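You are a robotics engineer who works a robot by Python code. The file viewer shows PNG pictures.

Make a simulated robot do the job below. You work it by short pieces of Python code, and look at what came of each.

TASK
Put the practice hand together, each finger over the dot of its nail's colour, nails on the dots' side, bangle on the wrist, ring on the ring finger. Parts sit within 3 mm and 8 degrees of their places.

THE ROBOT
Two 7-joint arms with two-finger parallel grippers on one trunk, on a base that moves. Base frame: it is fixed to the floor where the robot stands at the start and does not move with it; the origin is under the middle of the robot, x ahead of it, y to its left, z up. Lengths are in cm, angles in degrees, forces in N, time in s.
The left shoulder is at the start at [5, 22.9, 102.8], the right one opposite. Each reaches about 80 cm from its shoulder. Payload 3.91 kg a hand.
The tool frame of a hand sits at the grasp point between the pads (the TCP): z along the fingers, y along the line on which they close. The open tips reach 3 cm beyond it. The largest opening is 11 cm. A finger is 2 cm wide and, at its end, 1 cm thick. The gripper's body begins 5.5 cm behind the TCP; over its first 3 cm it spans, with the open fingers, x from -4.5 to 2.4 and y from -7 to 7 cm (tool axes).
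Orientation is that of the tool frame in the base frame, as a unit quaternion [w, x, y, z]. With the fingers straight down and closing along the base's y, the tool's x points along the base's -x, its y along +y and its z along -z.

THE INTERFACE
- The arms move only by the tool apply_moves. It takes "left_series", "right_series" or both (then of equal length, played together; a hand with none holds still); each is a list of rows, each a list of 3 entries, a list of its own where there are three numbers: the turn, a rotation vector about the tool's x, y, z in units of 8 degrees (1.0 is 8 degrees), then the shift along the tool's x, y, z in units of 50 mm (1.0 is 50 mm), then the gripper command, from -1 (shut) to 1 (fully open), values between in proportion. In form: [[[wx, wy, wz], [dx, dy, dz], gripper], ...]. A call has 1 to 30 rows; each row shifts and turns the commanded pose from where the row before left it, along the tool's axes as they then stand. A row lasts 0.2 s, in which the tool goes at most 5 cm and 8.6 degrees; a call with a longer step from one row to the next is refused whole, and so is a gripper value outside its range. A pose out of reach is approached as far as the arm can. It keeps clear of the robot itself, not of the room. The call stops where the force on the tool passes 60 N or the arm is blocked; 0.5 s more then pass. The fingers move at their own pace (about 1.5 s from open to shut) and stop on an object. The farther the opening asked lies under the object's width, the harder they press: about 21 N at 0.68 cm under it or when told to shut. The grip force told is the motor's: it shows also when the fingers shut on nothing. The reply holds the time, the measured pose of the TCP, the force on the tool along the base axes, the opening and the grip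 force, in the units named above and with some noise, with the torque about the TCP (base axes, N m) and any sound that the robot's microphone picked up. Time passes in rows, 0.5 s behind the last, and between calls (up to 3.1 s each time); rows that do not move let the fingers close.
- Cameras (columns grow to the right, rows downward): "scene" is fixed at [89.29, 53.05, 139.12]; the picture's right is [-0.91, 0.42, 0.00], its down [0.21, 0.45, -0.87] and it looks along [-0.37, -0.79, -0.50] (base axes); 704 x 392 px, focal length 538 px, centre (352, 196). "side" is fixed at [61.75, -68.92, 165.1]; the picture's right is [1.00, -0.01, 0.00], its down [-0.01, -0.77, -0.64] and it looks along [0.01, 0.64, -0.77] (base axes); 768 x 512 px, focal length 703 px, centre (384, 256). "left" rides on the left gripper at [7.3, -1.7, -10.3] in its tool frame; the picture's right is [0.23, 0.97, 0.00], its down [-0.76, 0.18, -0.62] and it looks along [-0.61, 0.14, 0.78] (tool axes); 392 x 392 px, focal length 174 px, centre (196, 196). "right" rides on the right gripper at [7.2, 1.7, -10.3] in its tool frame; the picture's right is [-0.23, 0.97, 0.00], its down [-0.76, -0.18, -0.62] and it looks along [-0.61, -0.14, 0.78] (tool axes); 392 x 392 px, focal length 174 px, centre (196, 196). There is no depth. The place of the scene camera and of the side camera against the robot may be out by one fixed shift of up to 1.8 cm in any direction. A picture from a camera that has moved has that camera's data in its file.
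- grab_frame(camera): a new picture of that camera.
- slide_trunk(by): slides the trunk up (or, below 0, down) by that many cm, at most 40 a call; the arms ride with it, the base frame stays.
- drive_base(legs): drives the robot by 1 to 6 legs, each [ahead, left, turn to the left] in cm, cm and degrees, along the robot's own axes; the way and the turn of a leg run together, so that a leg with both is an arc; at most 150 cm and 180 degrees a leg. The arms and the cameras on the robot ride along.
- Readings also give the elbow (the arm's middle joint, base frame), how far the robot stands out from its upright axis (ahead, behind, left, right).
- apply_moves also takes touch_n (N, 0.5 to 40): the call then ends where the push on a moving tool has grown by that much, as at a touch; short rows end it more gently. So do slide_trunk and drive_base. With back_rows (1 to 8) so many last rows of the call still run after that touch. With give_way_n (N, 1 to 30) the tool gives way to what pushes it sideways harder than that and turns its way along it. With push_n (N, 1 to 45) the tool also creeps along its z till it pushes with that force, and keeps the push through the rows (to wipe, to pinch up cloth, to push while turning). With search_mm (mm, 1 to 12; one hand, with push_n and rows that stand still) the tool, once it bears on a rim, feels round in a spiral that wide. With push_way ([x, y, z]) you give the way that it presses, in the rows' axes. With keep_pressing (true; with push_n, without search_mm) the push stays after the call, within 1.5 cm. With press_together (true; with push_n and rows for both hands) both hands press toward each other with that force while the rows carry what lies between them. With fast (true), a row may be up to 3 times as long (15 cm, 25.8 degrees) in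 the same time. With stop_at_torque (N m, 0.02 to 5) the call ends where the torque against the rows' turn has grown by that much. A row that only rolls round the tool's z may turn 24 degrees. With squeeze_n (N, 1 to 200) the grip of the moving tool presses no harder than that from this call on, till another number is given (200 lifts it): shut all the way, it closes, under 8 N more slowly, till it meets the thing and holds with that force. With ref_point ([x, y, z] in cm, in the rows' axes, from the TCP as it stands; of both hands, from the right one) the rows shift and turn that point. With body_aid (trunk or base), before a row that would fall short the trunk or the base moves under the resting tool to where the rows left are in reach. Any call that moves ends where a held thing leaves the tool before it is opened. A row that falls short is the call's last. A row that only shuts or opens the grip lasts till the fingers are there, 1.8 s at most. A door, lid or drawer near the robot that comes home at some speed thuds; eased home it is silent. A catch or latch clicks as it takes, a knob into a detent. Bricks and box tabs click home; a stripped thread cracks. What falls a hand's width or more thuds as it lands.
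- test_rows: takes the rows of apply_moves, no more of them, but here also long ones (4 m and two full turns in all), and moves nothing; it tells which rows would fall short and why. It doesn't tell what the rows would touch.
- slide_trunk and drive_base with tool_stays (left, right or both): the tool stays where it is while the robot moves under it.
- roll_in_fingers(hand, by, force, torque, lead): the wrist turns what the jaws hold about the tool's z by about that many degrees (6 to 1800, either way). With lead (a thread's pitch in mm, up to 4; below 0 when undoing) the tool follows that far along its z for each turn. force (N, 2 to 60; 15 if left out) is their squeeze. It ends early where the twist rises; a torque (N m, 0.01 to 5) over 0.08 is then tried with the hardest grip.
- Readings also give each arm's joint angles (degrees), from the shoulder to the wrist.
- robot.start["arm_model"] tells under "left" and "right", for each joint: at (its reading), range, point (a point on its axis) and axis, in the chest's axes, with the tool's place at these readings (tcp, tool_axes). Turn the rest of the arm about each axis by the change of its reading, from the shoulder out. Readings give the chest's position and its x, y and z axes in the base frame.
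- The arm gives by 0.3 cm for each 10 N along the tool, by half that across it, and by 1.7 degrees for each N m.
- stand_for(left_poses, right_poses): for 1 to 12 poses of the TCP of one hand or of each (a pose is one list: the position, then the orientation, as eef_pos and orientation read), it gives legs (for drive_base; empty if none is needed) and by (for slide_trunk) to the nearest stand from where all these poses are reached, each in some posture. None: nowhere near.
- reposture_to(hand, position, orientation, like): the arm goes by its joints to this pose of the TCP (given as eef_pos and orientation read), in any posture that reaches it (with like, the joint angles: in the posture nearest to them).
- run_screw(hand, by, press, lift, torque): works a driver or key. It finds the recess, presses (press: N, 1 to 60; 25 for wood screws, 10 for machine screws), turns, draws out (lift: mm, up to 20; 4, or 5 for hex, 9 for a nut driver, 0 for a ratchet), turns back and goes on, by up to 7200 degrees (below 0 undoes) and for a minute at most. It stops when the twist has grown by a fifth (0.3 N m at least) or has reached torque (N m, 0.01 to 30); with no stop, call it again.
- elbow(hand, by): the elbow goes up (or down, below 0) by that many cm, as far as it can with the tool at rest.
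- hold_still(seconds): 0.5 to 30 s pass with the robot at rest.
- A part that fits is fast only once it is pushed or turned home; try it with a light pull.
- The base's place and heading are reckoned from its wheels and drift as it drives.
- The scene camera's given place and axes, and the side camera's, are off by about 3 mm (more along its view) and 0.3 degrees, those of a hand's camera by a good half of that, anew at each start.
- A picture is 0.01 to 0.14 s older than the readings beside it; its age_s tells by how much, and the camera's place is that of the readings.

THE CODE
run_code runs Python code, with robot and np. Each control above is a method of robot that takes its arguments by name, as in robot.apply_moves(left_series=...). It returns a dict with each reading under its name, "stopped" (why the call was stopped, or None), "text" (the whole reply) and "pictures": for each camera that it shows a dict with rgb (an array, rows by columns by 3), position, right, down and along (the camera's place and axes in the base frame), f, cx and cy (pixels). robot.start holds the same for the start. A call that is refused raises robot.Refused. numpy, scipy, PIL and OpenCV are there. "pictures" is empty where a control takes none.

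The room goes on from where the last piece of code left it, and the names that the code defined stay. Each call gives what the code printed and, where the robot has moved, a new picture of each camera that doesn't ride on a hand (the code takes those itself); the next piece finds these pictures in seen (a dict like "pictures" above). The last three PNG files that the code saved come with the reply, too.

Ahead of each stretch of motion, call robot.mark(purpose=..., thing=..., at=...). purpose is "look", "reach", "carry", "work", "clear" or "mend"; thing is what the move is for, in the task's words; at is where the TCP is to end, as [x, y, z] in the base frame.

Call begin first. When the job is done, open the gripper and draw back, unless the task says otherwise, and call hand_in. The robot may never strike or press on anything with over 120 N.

Request:
begin()

```text
The code runs in /workdir/runs/start0.
time: 0.0
left_eef_pos: [28.37, 4.86, 112.74]
left_orientation: [0.0, 0.0, 1.0, -0.001]
left_force: [0.6, 0.0, -0.4]
left_torque: [0.01, 0.04, 0.0]
left_grip_width: 10.99
left_grasp_force: 0.0
left_joint angles: [118.5, 19.3, -63.3, 102.4, -52.3, 115.2, -81.5]
left_elbow: [30.73, 31.22, 118.04]
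right_eef_pos: [35.95, -21.05, 109.06]
right_orientation: [0.0, -0.001, 1.0, 0.0]
right_force: [0.5, -0.5, 0.0]
right_torque: [0.01, -0.01, -0.02]
right_grip_width: 11.0
right_grasp_force: 0.0
right_joint angles: [120.9, 48.7, -79.3, 105.8, -58.5, 115.2, -113.6]
right_elbow: [23.82, -45.0, 114.42]
trunk travel left (down, up): [-24.8, 25.5]
robot x, y, heading: [-0.19, -0.16, 0.1]
stands out: [40.4, 29.5, 37.8, 51.5]
chest position: [0.05, -0.04, 102.83]
chest axes: [[1.0, 0.0, 0.0], [0.0, 1.0, 0.0], [0.0, 0.0, 1.0]]
at 0 s; pictures: scene, side
```

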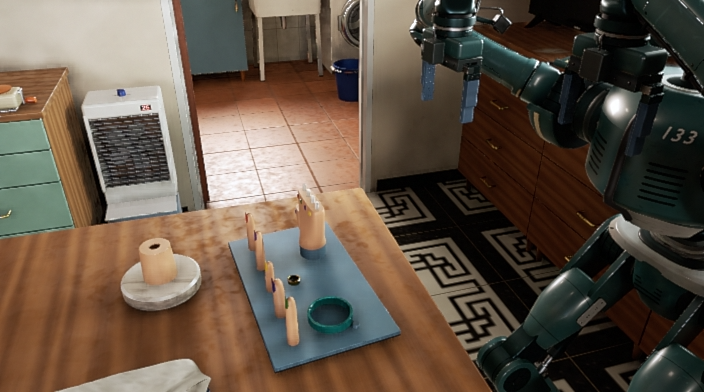

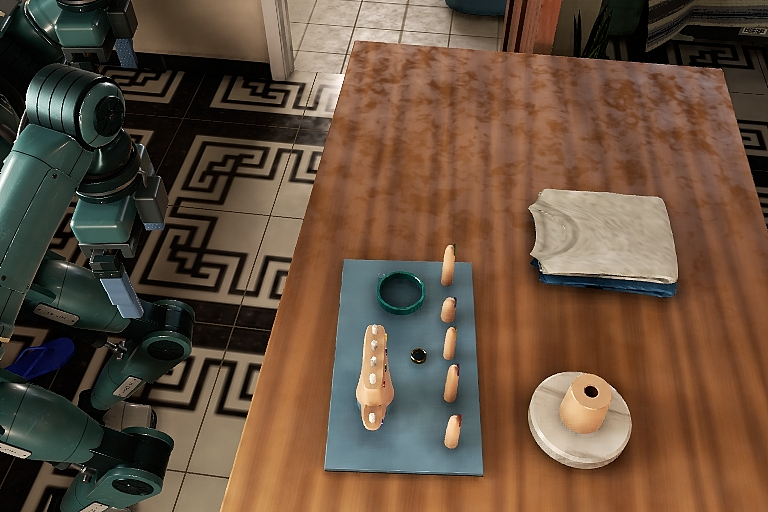

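```python
from PIL import Image
import cv2, json
print(robot.start.keys())
for k,v in robot.start.items():
    if k not in('pictures','text'): print(k,v)
P=robot.start['pictures']
for k,v in P.items(): print(k,{a:b for a,b in v.items() if a!='rgb'})
def crop(p,box,s,name):
    im=Image.fromarray(np.asarray(p['rgb']).astype(np.uint8)).crop(box)
    im=im.resize((int(im.width*s),int(im.height*s)),Image.LANCZOS); im.save(name)
crop(P['side'],(310,230,510,490),5,'a.png')
crop(P['scene'],(210,170,410,380),5,'b.png')
r=robot.grab_frame(camera='right'); print(r.keys())
l=robot.grab_frame(camera='left')
Image.fromarray(np.hstack([l['pictures']['left']['rgb'],r['pictures']['right']['rgb']]).astype(np.uint8)).resize((1568,784),Image.LANCZOS).save('c.png')
```

```text
dict_keys(['stopped', 'text', 'time', 'left_eef_pos', 'left_orientation', 'left_force', 'left_torque', 'left_grip_width', 'left_grasp_force', 'left_joint angles', 'left_elbow', 'right_eef_pos', 'right_orientation', 'right_force', 'right_torque', 'right_grip_width', 'right_grasp_force', 'right_joint angles', 'right_elbow', 'trunk travel left (down, up)', 'robot x, y, heading', 'stands out', 'chest position', 'chest axes', 'pictures', 'arm_model'])
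stopped None
time 0.0
left_eef_pos [28.37, 4.86, 112.74]
left_orientation [0.0, 0.0, 1.0, -0.001]
left_force [0.6, 0.0, -0.4]
left_torque [0.01, 0.04, 0.0]
left_grip_width 10.99
left_grasp_force 0.0
left_joint angles [118.5, 19.3, -63.3, 102.4, -52.3, 115.2, -81.5]
left_elbow [30.73, 31.22, 118.04]
right_eef_pos [35.95, -21.05, 109.06]
right_orientation [0.0, -0.001, 1.0, 0.0]
right_force [0.5, -0.5, 0.0]
right_torque [0.01, -0.01, -0.02]
right_grip_width 11.0
right_grasp_force 0.0
right_joint angles [120.9, 48.7, -79.3, 105.8, -58.5, 115.2, -113.6]
right_elbow [23.82, -45.0, 114.42]
trunk travel left (down, up) [-24.8, 25.5]
robot x, y, heading [-0.19, -0.16, 0.1]
stands out [40.4, 29.5, 37.8, 51.5]
chest position [0.05, -0.04, 102.83]
chest axes [[1.0, 0.0, 0.0], [0.0, 1.0, 0.0], [0.0, 0.0, 1.0]]
arm_model {'left': {'at': [118.52, 19.26, -63.31, 102.39, -52.26, 115.16, -81.47], 'range': [[-66.0, 170.0], [-23.0, 147.0], [-147.0, 147.0], [2.0, 144.0], [-164.0, 164.0], [-115.0, 115.0], [-172.0, 172.0]], 'point': [[5.0, 16.46, 0.0], [5.0, 22.9, 0.0], [12.71, 25.97, 4.19], [30.8, 31.44, 15.04], [31.15, 23.13, 20.25], [28.41, 4.88, 28.94], [28.42, 4.88, 23.44]], 'axis': [[0.0, -1.0, 0.0], [-0.4775, 0.0, 0.8786], [-0.8295, -0.3299, -0.4508], [0.5568, -0.424, -0.7143], [0.1345, 0.8946, -0.4262], [0.989, -0.1478, 0.0018], [-0.0016, 0.0015, 1.0]], 'slides': [False, False, False, False, False, False, False], 'tcp': [28.44, 4.86, 9.94], 'tool_axes': [[-1.0, -0.0006, -0.0016], [-0.0006, 1.0, -0.0015], [0.0016, -0.0015, -1.0]]}, 'right': {'at': [120.95, 48.67, -79.34, 105.82, -58.46, 115.16, -113.64], 'range': [[-66.0, 170.0], [-23.0, 147.0], [-147.0, 147.0], [2.0, 144.0], [-164.0, 164.0], [-115.0, 115.0], [-172.0, 172.0]], 'point': [[5.0, -16.46, 0.0], [5.0, -22.9, 0.0], [10.27, -29.88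, 3.16], [23.63, -44.88, 11.6], [28.5, -38.01, 16.63], [35.91, -21.1, 25.31], [35.91, -21.1, 19.81]], 'axis': [[0.0, -1.0, 0.0], [0.5143, 0.0, -0.8576], [0.5664, -0.7509, 0.3396], [-0.6246, -0.1222, 0.7714], [0.363, 0.8291, 0.4253], [-0.916, 0.4011, 0.0], [0.0, 0.0001, -1.0]], 'slides': [False, False, False, False, False, False, False], 'tcp': [35.91, -21.1, 6.31], 'tool_axes': [[-1.0, 0.0001, 0.0], [0.0001, 1.0, 0.0001], [0.0, 0.0001, -1.0]]}}
scene {'position': array([ 89.29,  53.05, 139.12]), 'right': array([-0.9057,  0.4239,  0.    ]), 'down': array([ 0.2115,  0.4519, -0.8667]), 'along': array([-0.3673, -0.785 , -0.4989]), 'f': 538.5, 'cx': 352.0, 'cy': 196.0, 'age_s': 0.07}
right {'position': array([ 28.56, -19.43, 119.53]), 'right': array([ 2.259e-01,  9.741e-01, -8.000e-04]), 'down': array([ 0.7631, -0.1765,  0.6217]), 'along': array([ 0.6055, -0.141 , -0.7833]), 'f': 173.9, 'cx': 196.0, 'cy': 196.0, 'age_s': 0.037}
left {'position': array([ 21.08,   3.04, 123.08]), 'right': array([-0.2276,  0.9737, -0.0033]), 'down': array([0.7601, 0.1797, 0.6245]), 'along': array([ 0.6087,  0.1396, -0.7811]), 'f': 173.9, 'cx': 196.0, 'cy': 196.0, 'age_s': 0.022}
side {'position': array([ 61.75, -68.92, 165.1 ]), 'right': array([ 0.9999, -0.0126,  0.    ]), 'down': array([-0.0097, -0.771 , -0.6368]), 'along': array([ 0.008 ,  0.6368, -0.771 ]), 'f': 703.4, 'cx': 384.0, 'cy': 256.0, 'age_s': 0.043}
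dict_keys(['stopped', 'text', 'taken', 'pictures'])
at 0 s; pictures: a.png, b.png, c.png
```

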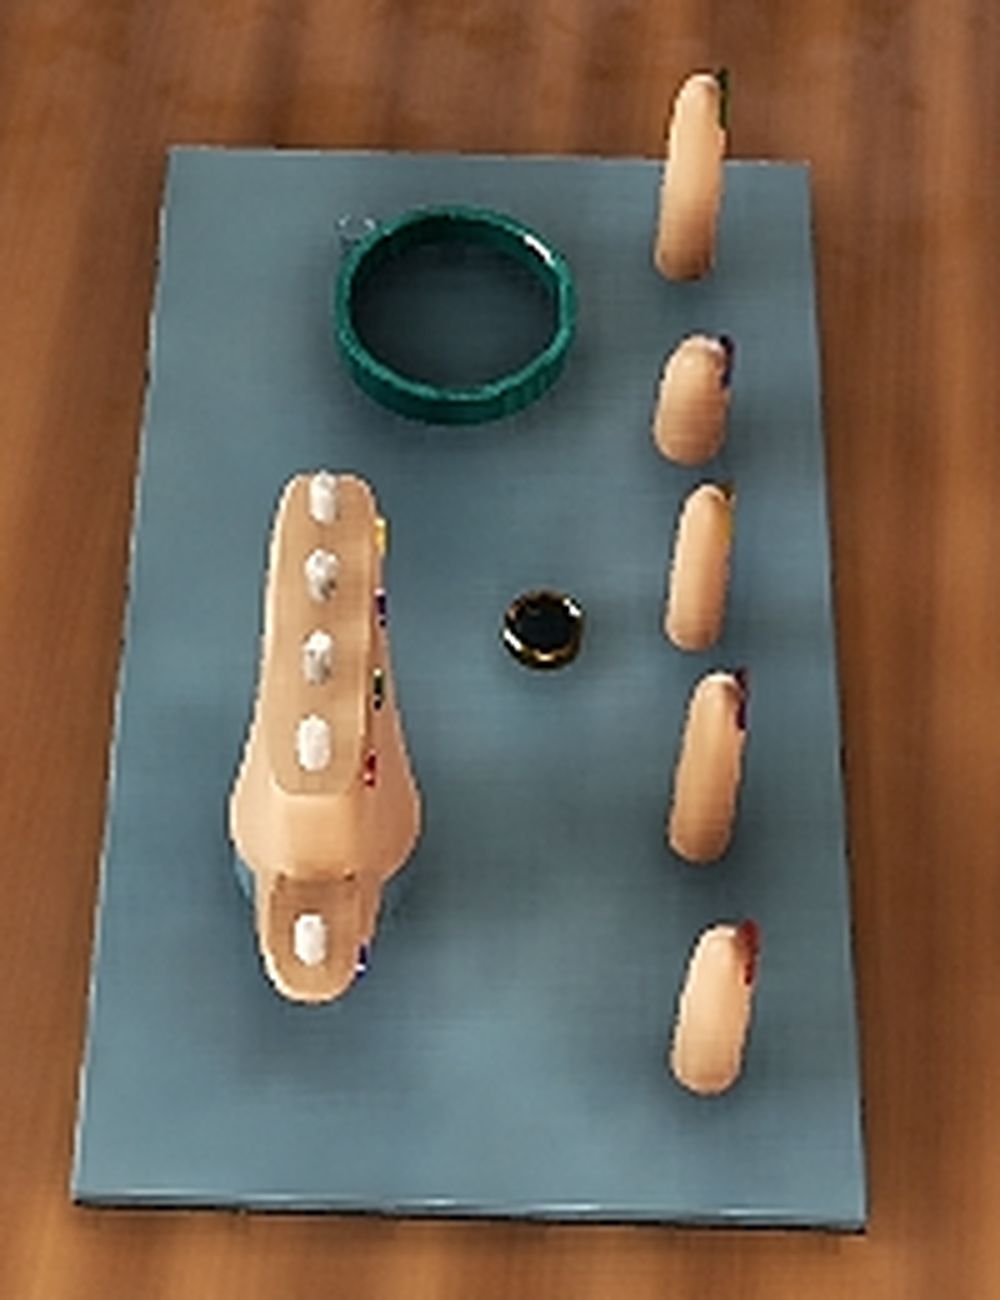

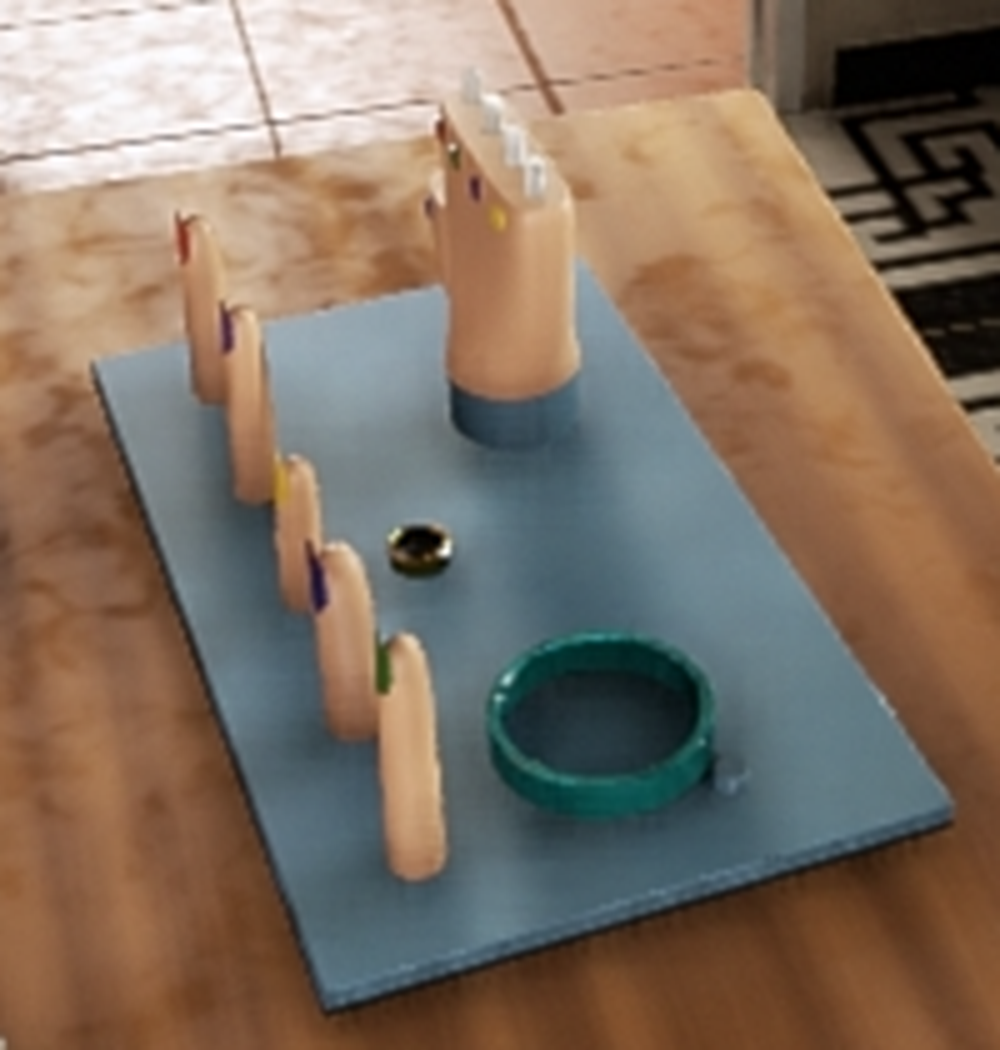

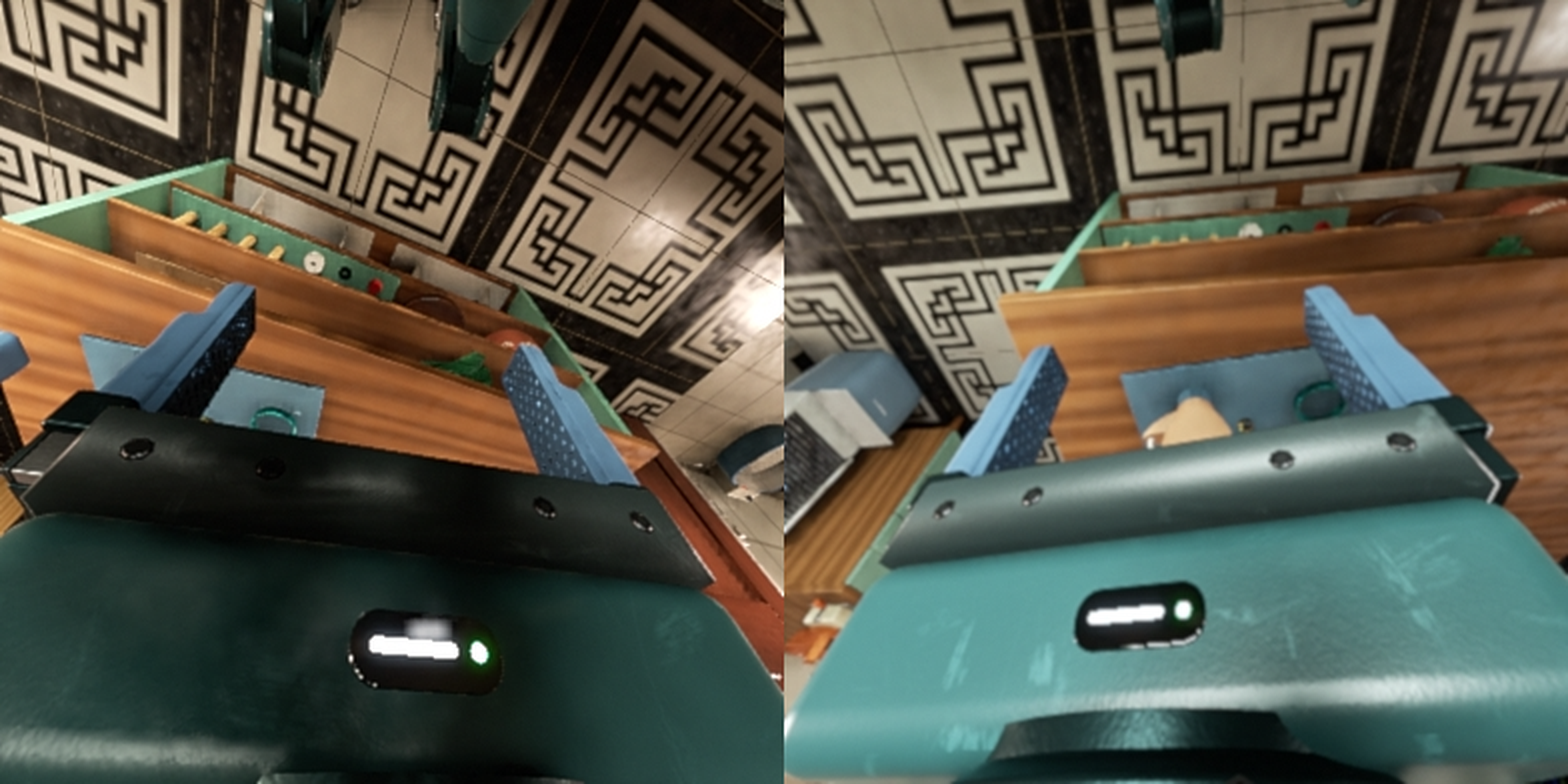

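```python
def avg(cam,n=8):
    fr=[robot.grab_frame(camera=cam)['pictures'][cam] for _ in range(n)]
    p=dict(fr[-1]); st=np.array([f['rgb'] for f in fr]).astype(float); p['rgb']=st.mean(0); p['sd']=st.std(0).mean()
    for k in('position','right','down','along'): p[k]=np.mean([f[k] for f in fr],0)
    return p
S0=avg('side'); C0=avg('scene'); print(S0['sd'],C0['sd'])
from PIL import ImageDraw
def crop(p,box,s,name=None,grid=10,pts=None,gamma=1.0):
    a=np.clip(np.asarray(p['rgb']).astype(float),0,255)
    a=255*(a/255)**gamma
    im=Image.fromarray(a.astype(np.uint8)).crop(box)
    im=im.resize((int(im.width*s),int(im.height*s)),Image.BICUBIC)
    d=ImageDraw.Draw(im)
    if grid:
        for x in range((box[0]//grid+1)*grid,box[2],grid):
            X=(x-box[0])*s; d.line([(X,0),(X,8)],fill='yellow'); d.text((X+2,8),str(x),fill='yellow')
        for y in range((box[1]//grid+1)*grid,box[3],grid):
            Y=(y-box[1])*s; d.line([(0,Y),(8,Y)],fill='yellow'); d.text((10,Y-5),str(y),fill='yellow')
    if pts is not None:
        for q in pts:
            u,v=proj(p,q); X=(u-box[0])*s;Y=(v-box[1])*s
            d.ellipse([X-1.2,Y-1.2,X+1.2,Y+1.2],fill='red')
    if name: im.save(name)
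    return im
def proj(p,q):
    d=np.asarray(q,float)-p['position']; z=d@p['along']
    return np.stack([p['cx']+p['f']*(d@p['right'])/z,p['cy']+p['f']*(d@p['down'])/z],-1)
def ray(p,u,v):
    d=p['along']+p['right']*(u-p['cx'])/p['f']+p['down']*(v-p['cy'])/p['f']; return d/np.linalg.norm(d)
def atz(p,u,v,z):
    d=ray(p,u,v); return p['position']+d*(z-p['position'][2])/d[2]
def tri(*obs):
    A=np.zeros((3,3));b=np.zeros(3)
    for p,u,v in obs:
        d=ray(p,u,v);M=np.eye(3)-np.outer(d,d);A+=M;b+=M@p['position']
    x=np.linalg.solve(A,b); return x.round(2),[ (proj(p,x)-[u,v]).round(1) for p,u,v in obs]
crop(S0,(515,355,645,480),8,'a.png'); crop(C0,(110,225,215,320),10,'b.png'); crop(S0,(345,315,435,440),10,'c.png')
# mat corners
cs=[((310+168/5,230+147/5),(210+952/5,170+803/5)),((310+808/5,230+161/5),(210+327/5,170+997/5)),((310+866/5,230+1220/5),(210+92/5,170+360/5))]
for a,b in cs: print(tri((S0,*a),(C0,*b)))
```

```text
0.6765306812868487 0.6847962898679445
(array([56.44,  0.68, 80.01]), [array([0.8, 0.3]), array([ 0.8, -0.3])])
(array([76.3 , -0.09, 80.03]), [array([ 0.3, -0. ]), array([ 0.3, -0.1])])
(array([ 74.64, -34.09,  79.93]), [array([0.4, 0. ]), array([ 0.2, -0. ])])
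at 0 s; pictures: a.png, b.png, c.png
```

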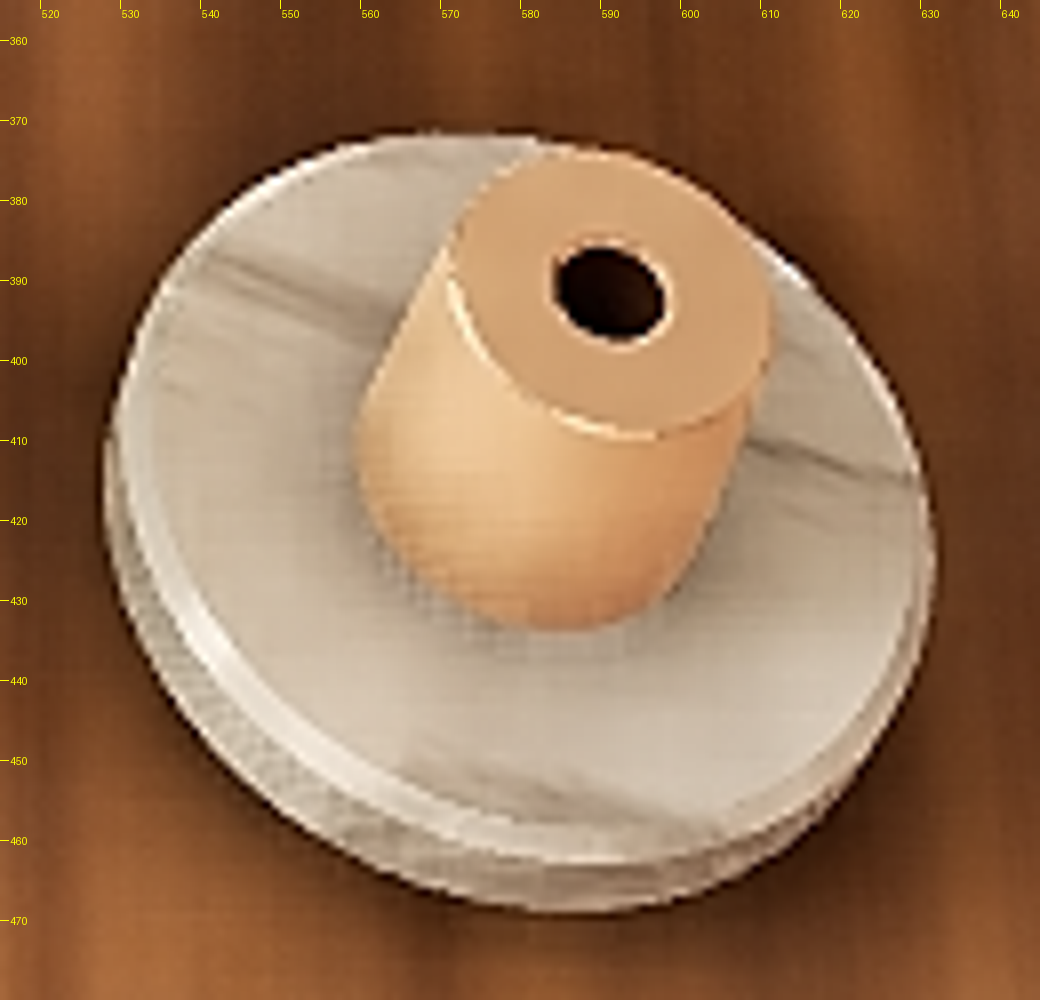

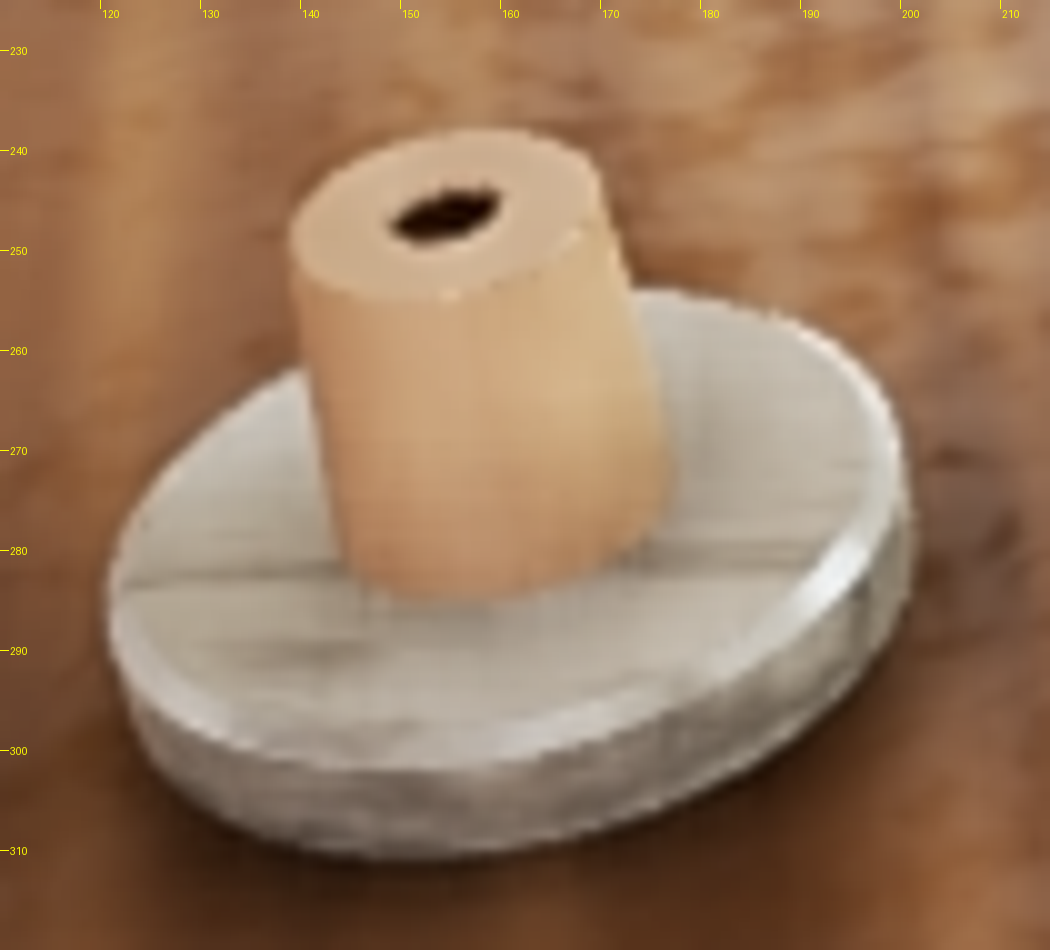

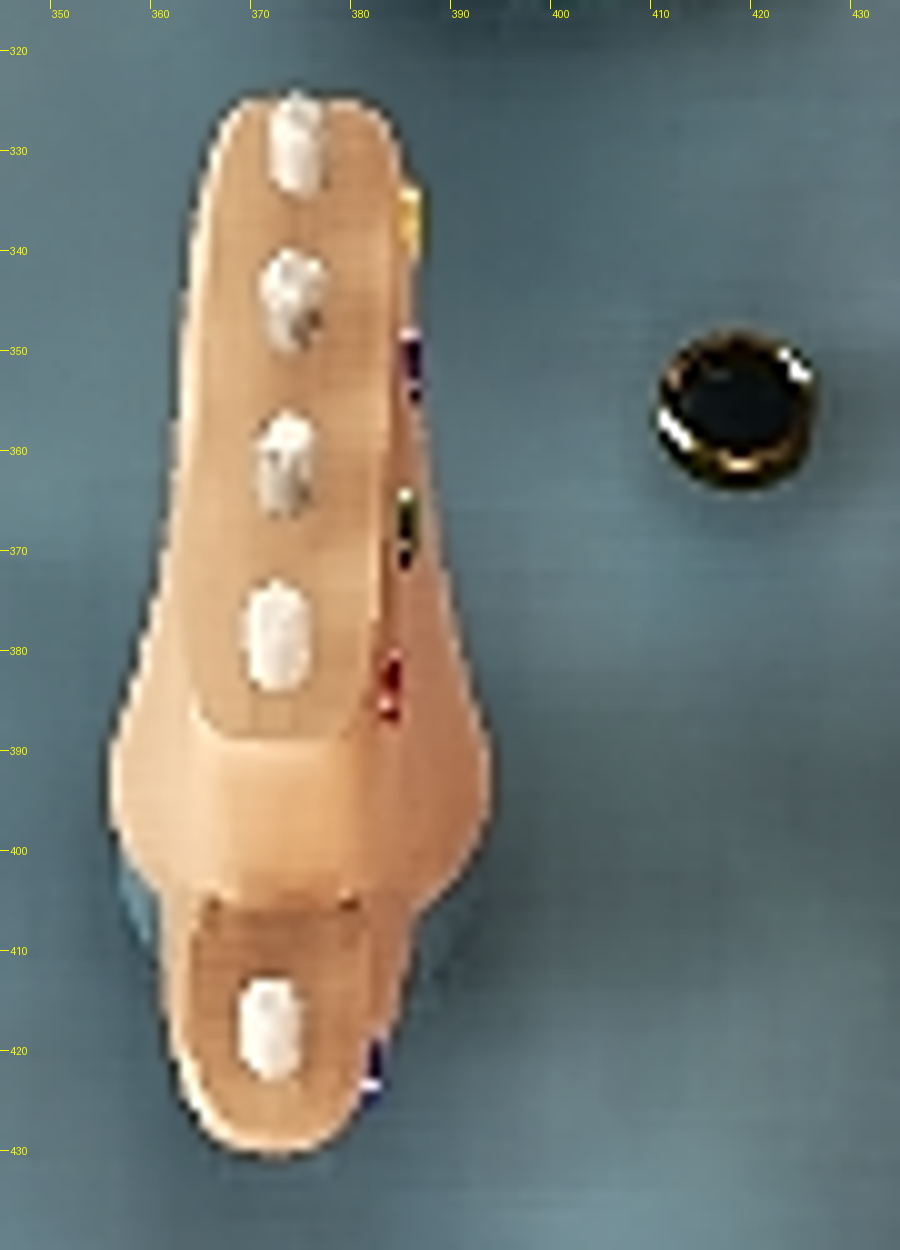

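```python
crop(C0,(285,178,335,265),13,'a.png',grid=5); crop(C0,(235,205,310,352),8,'b.png'); crop(S0,(425,235,480,455),6,'c.png')
print('hole',tri((S0,515+611/8,355+293/8),(C0,110+446/10,225+215/10)))
```

```text
hole (array([ 87.9 , -26.86,  87.49]), [array([ 0.1, -0. ]), array([ 0.1, -0. ])])
at 0 s; pictures: a.png, b.png, c.png
```

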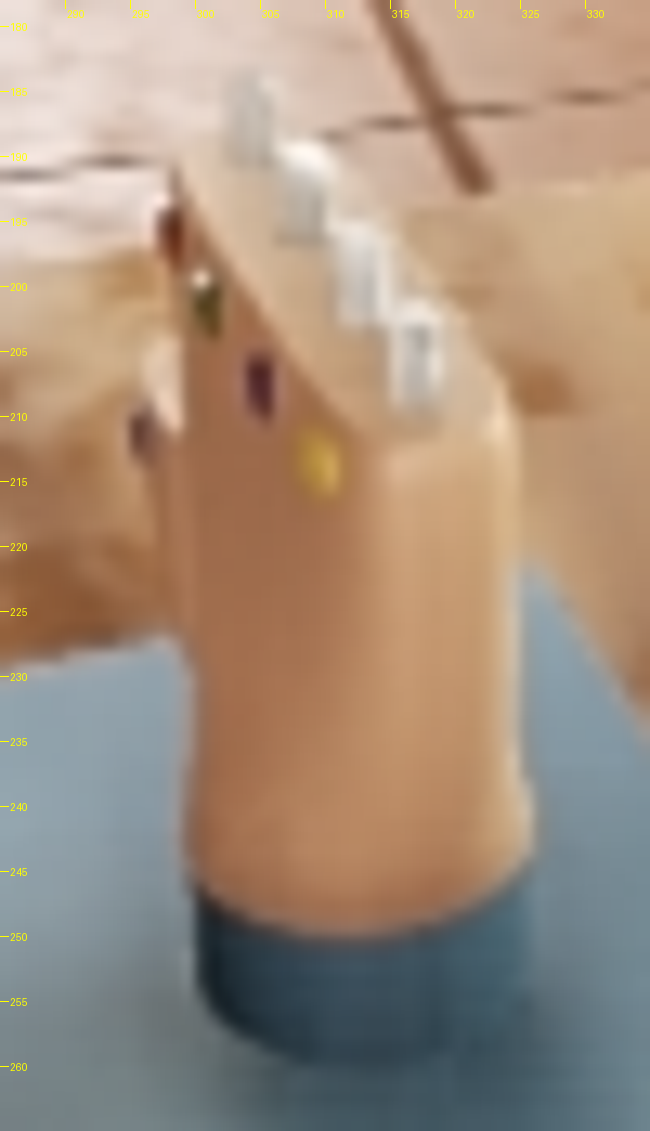

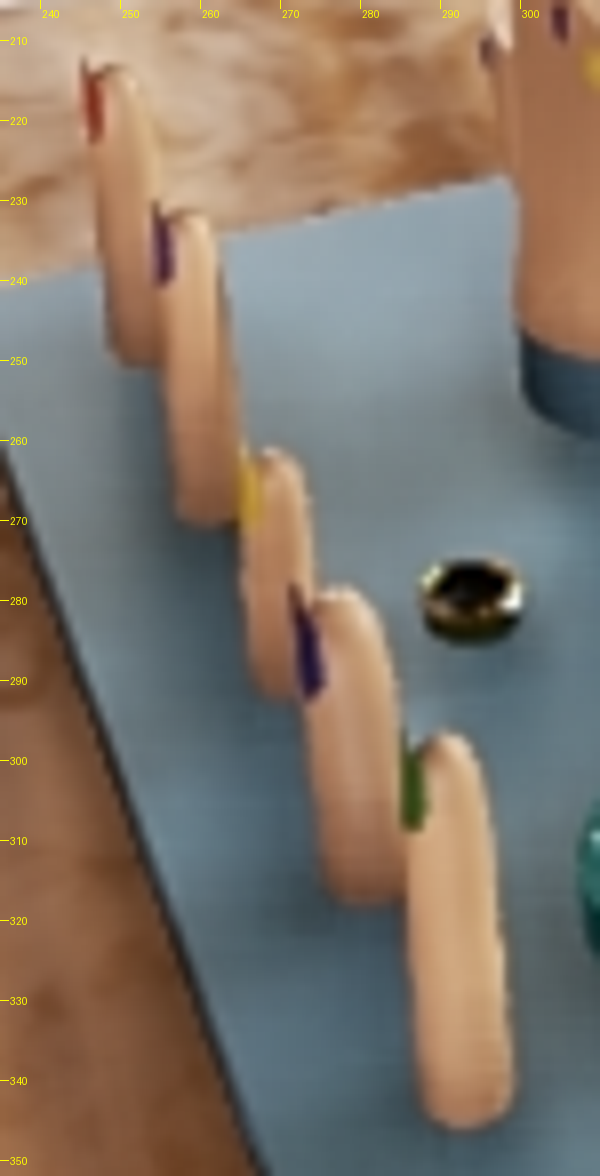

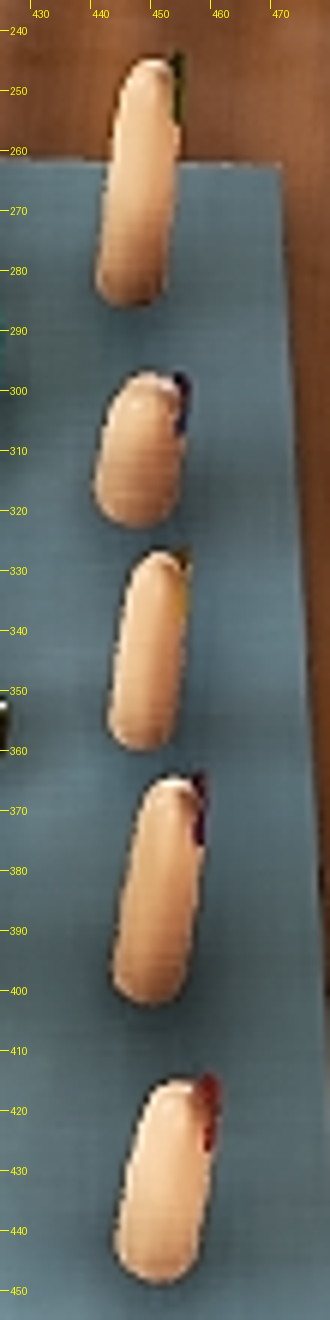

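```python
s=lambda X,Y:(S0,425+X/6,235+Y/6); c=lambda X,Y:(C0,235+X/8,205+Y/8)
F={'green':((152,83),(448,760),(131,280),(465,1098)),'blue':((152,402),(340,618),(136,495),(365,880)),'yellow':((162,573),(272,470),(140,725),(283,678)),'purple':((172,802),(188,232),(150,975),(211,505)),'red':((178,1108),(115,88),(155,1248),(142,348))}
for k,v in F.items(): print(k,'tip',tri(s(*v[0]),c(*v[1])),'foot',tri(s(*v[2]),c(*v[3])))
s=lambda X,Y:(S0,345+X/10,315+Y/10); c=lambda X,Y:(C0,285+X/13,178+Y/13)
G={'yellow':((297,113),(415,312),(297,170),(418,398)),'purple':((293,272),(360,232),(294,328),(363,313)),'green':((287,432),(303,155),(288,490),(305,232)),'red':((278,603),(250,80),(279,662),(252,155))}
for k,v in G.items(): print('peg',k,'tip',tri(s(*v[0]),c(*v[1])),'foot',tri(s(*v[2]),c(*v[3])))
D={'yellow':((408,222),(320,465)),'purple':((411,365),(260,385)),'green':((405,528),(205,303)),'red':((390,688),(170,232)),'blue':((372,1072),(143,435))}
for k,v in D.items(): print('dot',k,tri(s(*v[0]),c(*v[1])))
print('ring',tri(s(737,410),(C0,235+471/8,205+600/8)))
print('bangle',tri((S0,310+456/5,230+314/5),(C0,210+602/5,170+724/5)))
print('blue thing',tri((S0,310+356/5,230+232/5),(C0,210+730/5,170+775/5)))
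crop(S0,(365,260,435,325),12,'a.png',grid=5); crop(C0,(298,288,370,342),12,'b.png',grid=5)
R0=avg('right'); L0=avg('left'); crop(R0,(160,165,290,235),9,'c.png')
```

```text
green tip (array([72.1 , -4.09, 88.06]), [array([ 0.2, -0. ]), array([ 0.2, -0.1])]) foot (array([72.23, -3.91, 80.08]), [array([0.7, 0.1]), array([ 0.7, -0.1])])
blue tip (array([ 71.76, -11.68,  85.59]), [array([0.4, 0. ]), array([ 0.4, -0.1])]) foot (array([ 71.96, -10.44,  79.96]), [array([1. , 0.2]), array([ 0.9, -0.2])])
yellow tip (array([ 71.6 , -16.54,  85.8 ]), [array([0.4, 0. ]), array([ 0.3, -0.1])]) foot (array([ 71.58, -16.99,  80.04]), [array([1. , 0.2]), array([ 0.8, -0.1])])
purple tip (array([ 71.2 , -23.34,  87.36]), [array([0.4, 0. ]), array([ 0.3, -0.1])]) foot (array([ 71.28, -23.45,  79.99]), [array([0.5, 0.1]), array([ 0.4, -0.1])])
red tip (array([ 70.87, -30.2 ,  87.03]), [array([0.8, 0.1]), array([ 0.5, -0.1])]) foot (array([ 70.95, -29.96,  79.98]), [array([0.9, 0.1]), array([ 0.6, -0.1])])
peg yellow tip (array([ 61.32, -20.47,  92.82]), [array([0.8, 0.2]), array([ 0.6, -0.2])]) foot (array([ 61.32, -20.46,  91.52]), [array([0.9, 0.2]), array([ 0.6, -0.2])])
peg purple tip (array([ 61.23, -22.75,  92.8 ]), [array([0.6, 0.1]), array([ 0.4, -0.1])]) foot (array([ 61.23, -22.76,  91.55]), [array([0.6, 0.1]), array([ 0.4, -0.1])])
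peg green tip (array([ 61.16, -25.01,  92.82]), [array([0.7, 0.2]), array([ 0.4, -0.1])]) foot (array([ 61.16, -25.07,  91.58]), [array([0.7, 0.2]), array([ 0.4, -0.1])])
peg red tip (array([ 61.05, -27.31,  92.8 ]), [array([0.7, 0.2]), array([ 0.4, -0.1])]) foot (array([ 61.05, -27.4 ,  91.57]), [array([0.7, 0.2]), array([ 0.4, -0.1])])
dot yellow (array([ 62.67, -20.7 ,  90.7 ]), [array([0.7, 0.1]), array([ 0.5, -0.1])])
dot purple (array([ 62.68, -22.83,  90.77]), [array([0.8, 0.2]), array([ 0.5, -0.1])])
dot green (array([ 62.59, -25.14,  90.78]), [array([0.9, 0.2]), array([ 0.6, -0.2])])
dot red (array([ 62.35, -27.28,  90.72]), [array([0.6, 0.1]), array([ 0.4, -0.1])])
dot blue (array([ 62.09, -29.86,  85.9 ]), [array([0.5, 0.1]), array([ 0.3, -0.1])])
ring (array([ 67.33, -17.23,  80.49]), [array([0.6, 0.1]), array([ 0.5, -0.1])])
bangle (array([65.16, -6.39, 80.71]), [array([0.4, 0.1]), array([ 0.3, -0.1])])
blue thing (array([62.26, -2.99, 80.33]), [array([0.7, 0.2]), array([ 0.7, -0.2])])
at 0 s; pictures: a.png, b.png, c.png
```

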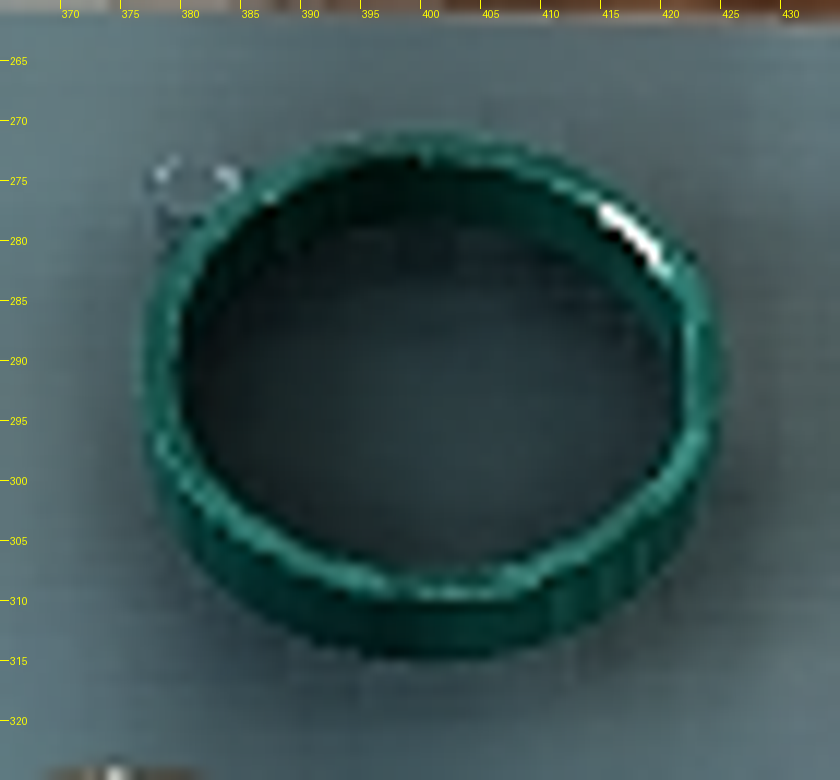

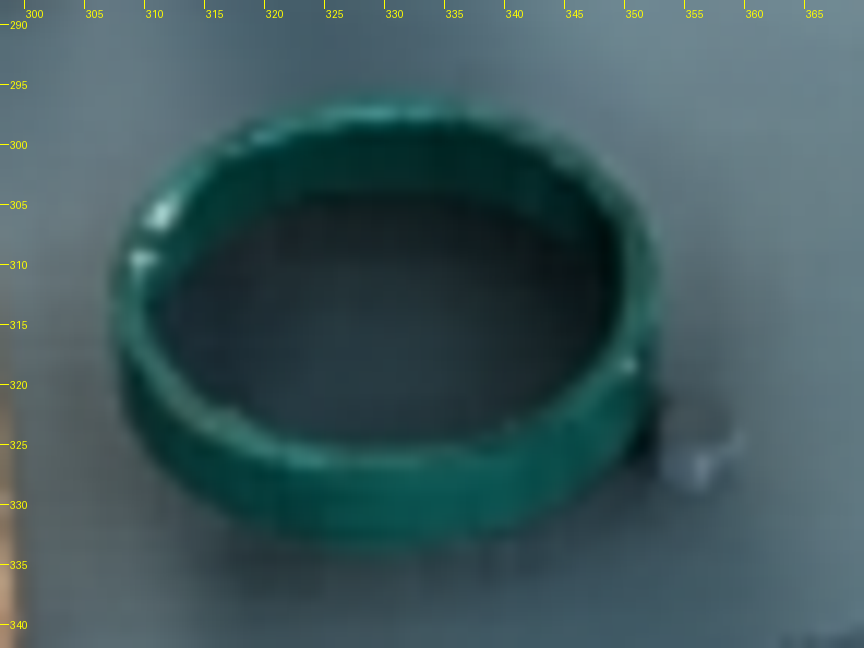

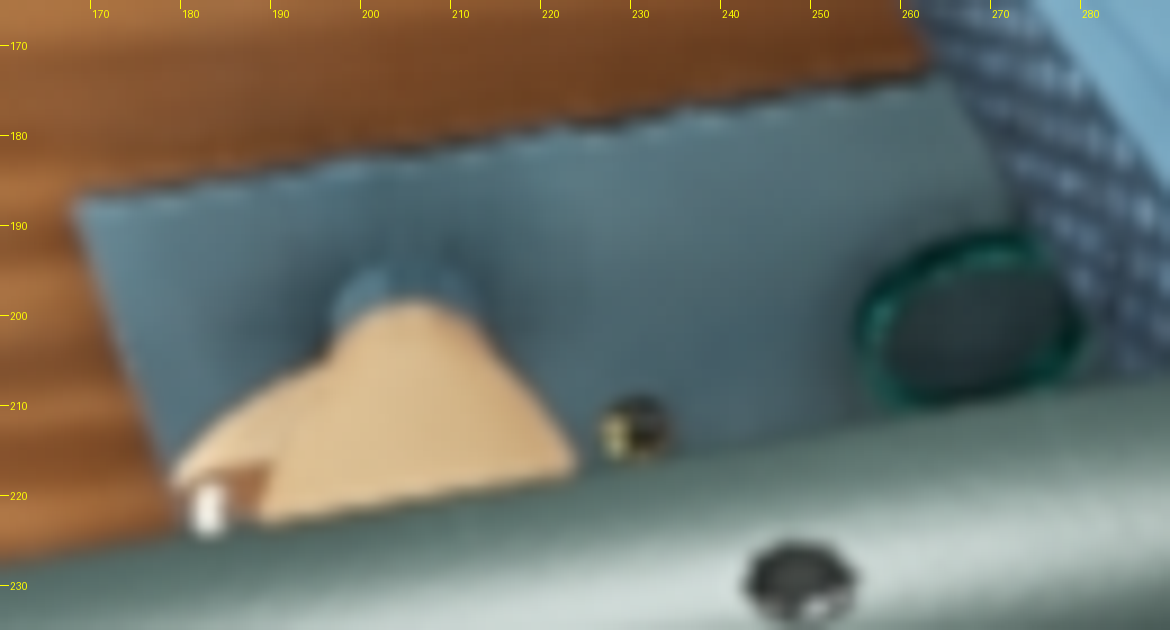

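```python
for uv in[(220,512),(355,42),(722,69),(290,270)]: print('side edge',atz(S0,*uv,79.4).round(1))
for uv in[(362,188),(490,392),(0,240)]: print('scene edge',atz(C0,*uv,79.4).round(1))
for uv in[((1002-784)/2,294/2),(168,187)]: print('right cam',atz(R0,*uv,79.4).round(1),atz(R0,*uv,80).round(1))
print('mat corner side',atz(S0,310+73/5,230+1195/5,80))
print('floor edge',atz(R0,(1116-784)/2,194/2,0).round(1),atz(R0,(1500-784)/2,165/2,0).round(1),atz(L0,230/2,160/2,0).round(1),atz(L0,520/2,285/2,0).round(1))
h=np.array([87.9,-26.86,87.49])
for X,Y in[(448,265),(470,205),(520,160),(590,150),(660,168),(740,225),(776,310),(755,390),(700,430),(630,438),(550,415),(480,355)]:
    q=atz(S0,515+X/8,355+Y/8,87.49)-h; print(round(np.degrees(np.arctan2(q[1],q[0]))),np.hypot(*q[:2]).round(2),end=' | ')
print()
for X,Y in[(555,285),(600,246),(668,300),(620,341),(570,322),(650,262)]:
    q=atz(S0,515+X/8,355+Y/8,87.49)-h; print(round(np.degrees(np.arctan2(q[1],q[0]))),np.hypot(*q[:2]).round(2),end=' | ')
print()
from scipy.spatial.transform import Rotation as Rot
def q2R(q): return Rot.from_quat([q[1],q[2],q[3],q[0]])
def R2q(R): q=R.as_quat(); return [q[3],q[0],q[1],q[2]]
Rdown=q2R([0,0,1,0])
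def ori(yaw=0,tilt=0): return Rot.from_euler('z',yaw,degrees=True)*Rot.from_euler('y',-tilt,degrees=True)*Rdown
def pose(p,R): return [float(x) for x in list(p)+R2q(R)]
for nm,ps in {'vert':[pose([88,-27,104],ori(90)),pose([88,-27,96],ori(90))],'vert-':[pose([88,-27,104],ori(-90))],'bangle':[pose([88,-27,85],ori(0))],'tilt':[pose([88,-27,103],ori(0,45))],'mat':[pose([72,-4,88],ori(90)),pose([71,-30,88],ori(90))]}.items():
    r=robot.stand_for(right_poses=ps); print(nm,r['text'])
crop(S0,(0,180,260,512),3,'a.png',grid=20,gamma=.7); crop(C0,(450,100,704,392),3.5,'b.png',grid=20,gamma=.7)
```

```text
side edge [ 42.2 -38.2  79.4]
side edge [57.3 60.5 79.4]
side edge [131.7  50.1  79.4]
side edge [48.  -0.8 79.4]
scene edge [ 41.7 -43.3  79.4]
scene edge [51.  15.5 79.4]
scene edge [114.7 -54.4  79.4]
right cam [ 40.2 -43.7  79.4] [ 40.  -43.3  80. ]
right cam [ 54.6 -33.6  79.4] [ 54.2 -33.4  80. ]
mat corner side [ 54.74164214 -33.2147227   80.        ]
floor edge [ 42.4 -41.4   0. ] [60.5 69.1  0. ] [ 42.5 -41.6   0. ] [57.8 59.   0. ]
168 2.5 | 141 2.47 | 113 2.55 | 87 2.52 | 61 2.48 | 28 2.51 | -7 2.48 | -42 2.49 | -70 2.49 | -95 2.46 | -124 2.46 | -155 2.46 | 
170 0.87 | 92 0.82 | -9 0.84 | -93 0.82 | -147 0.89 | 38 0.87 | 
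vert legs: [[15.0, -7.5, 0.0], [0.0, 0.0, 60.0]]
by: 10.0
vert- legs: [[15.0, -7.5, 0.0], [0.0, 0.0, 60.0]]
by: 20.0
bangle legs: [[15.0, -7.5, 0.0], [0.0, 0.0, 60.0]]
by: 0.0
tilt legs: [[15.0, -7.5, 0.0], [0.0, 0.0, 15.0]]
by: 10.0
mat legs: [[15.0, 7.5, 0.0], [0.0, 0.0, 15.0]]
by: 0.0
at 0 s; pictures: scene, side, a.png, b.png
```

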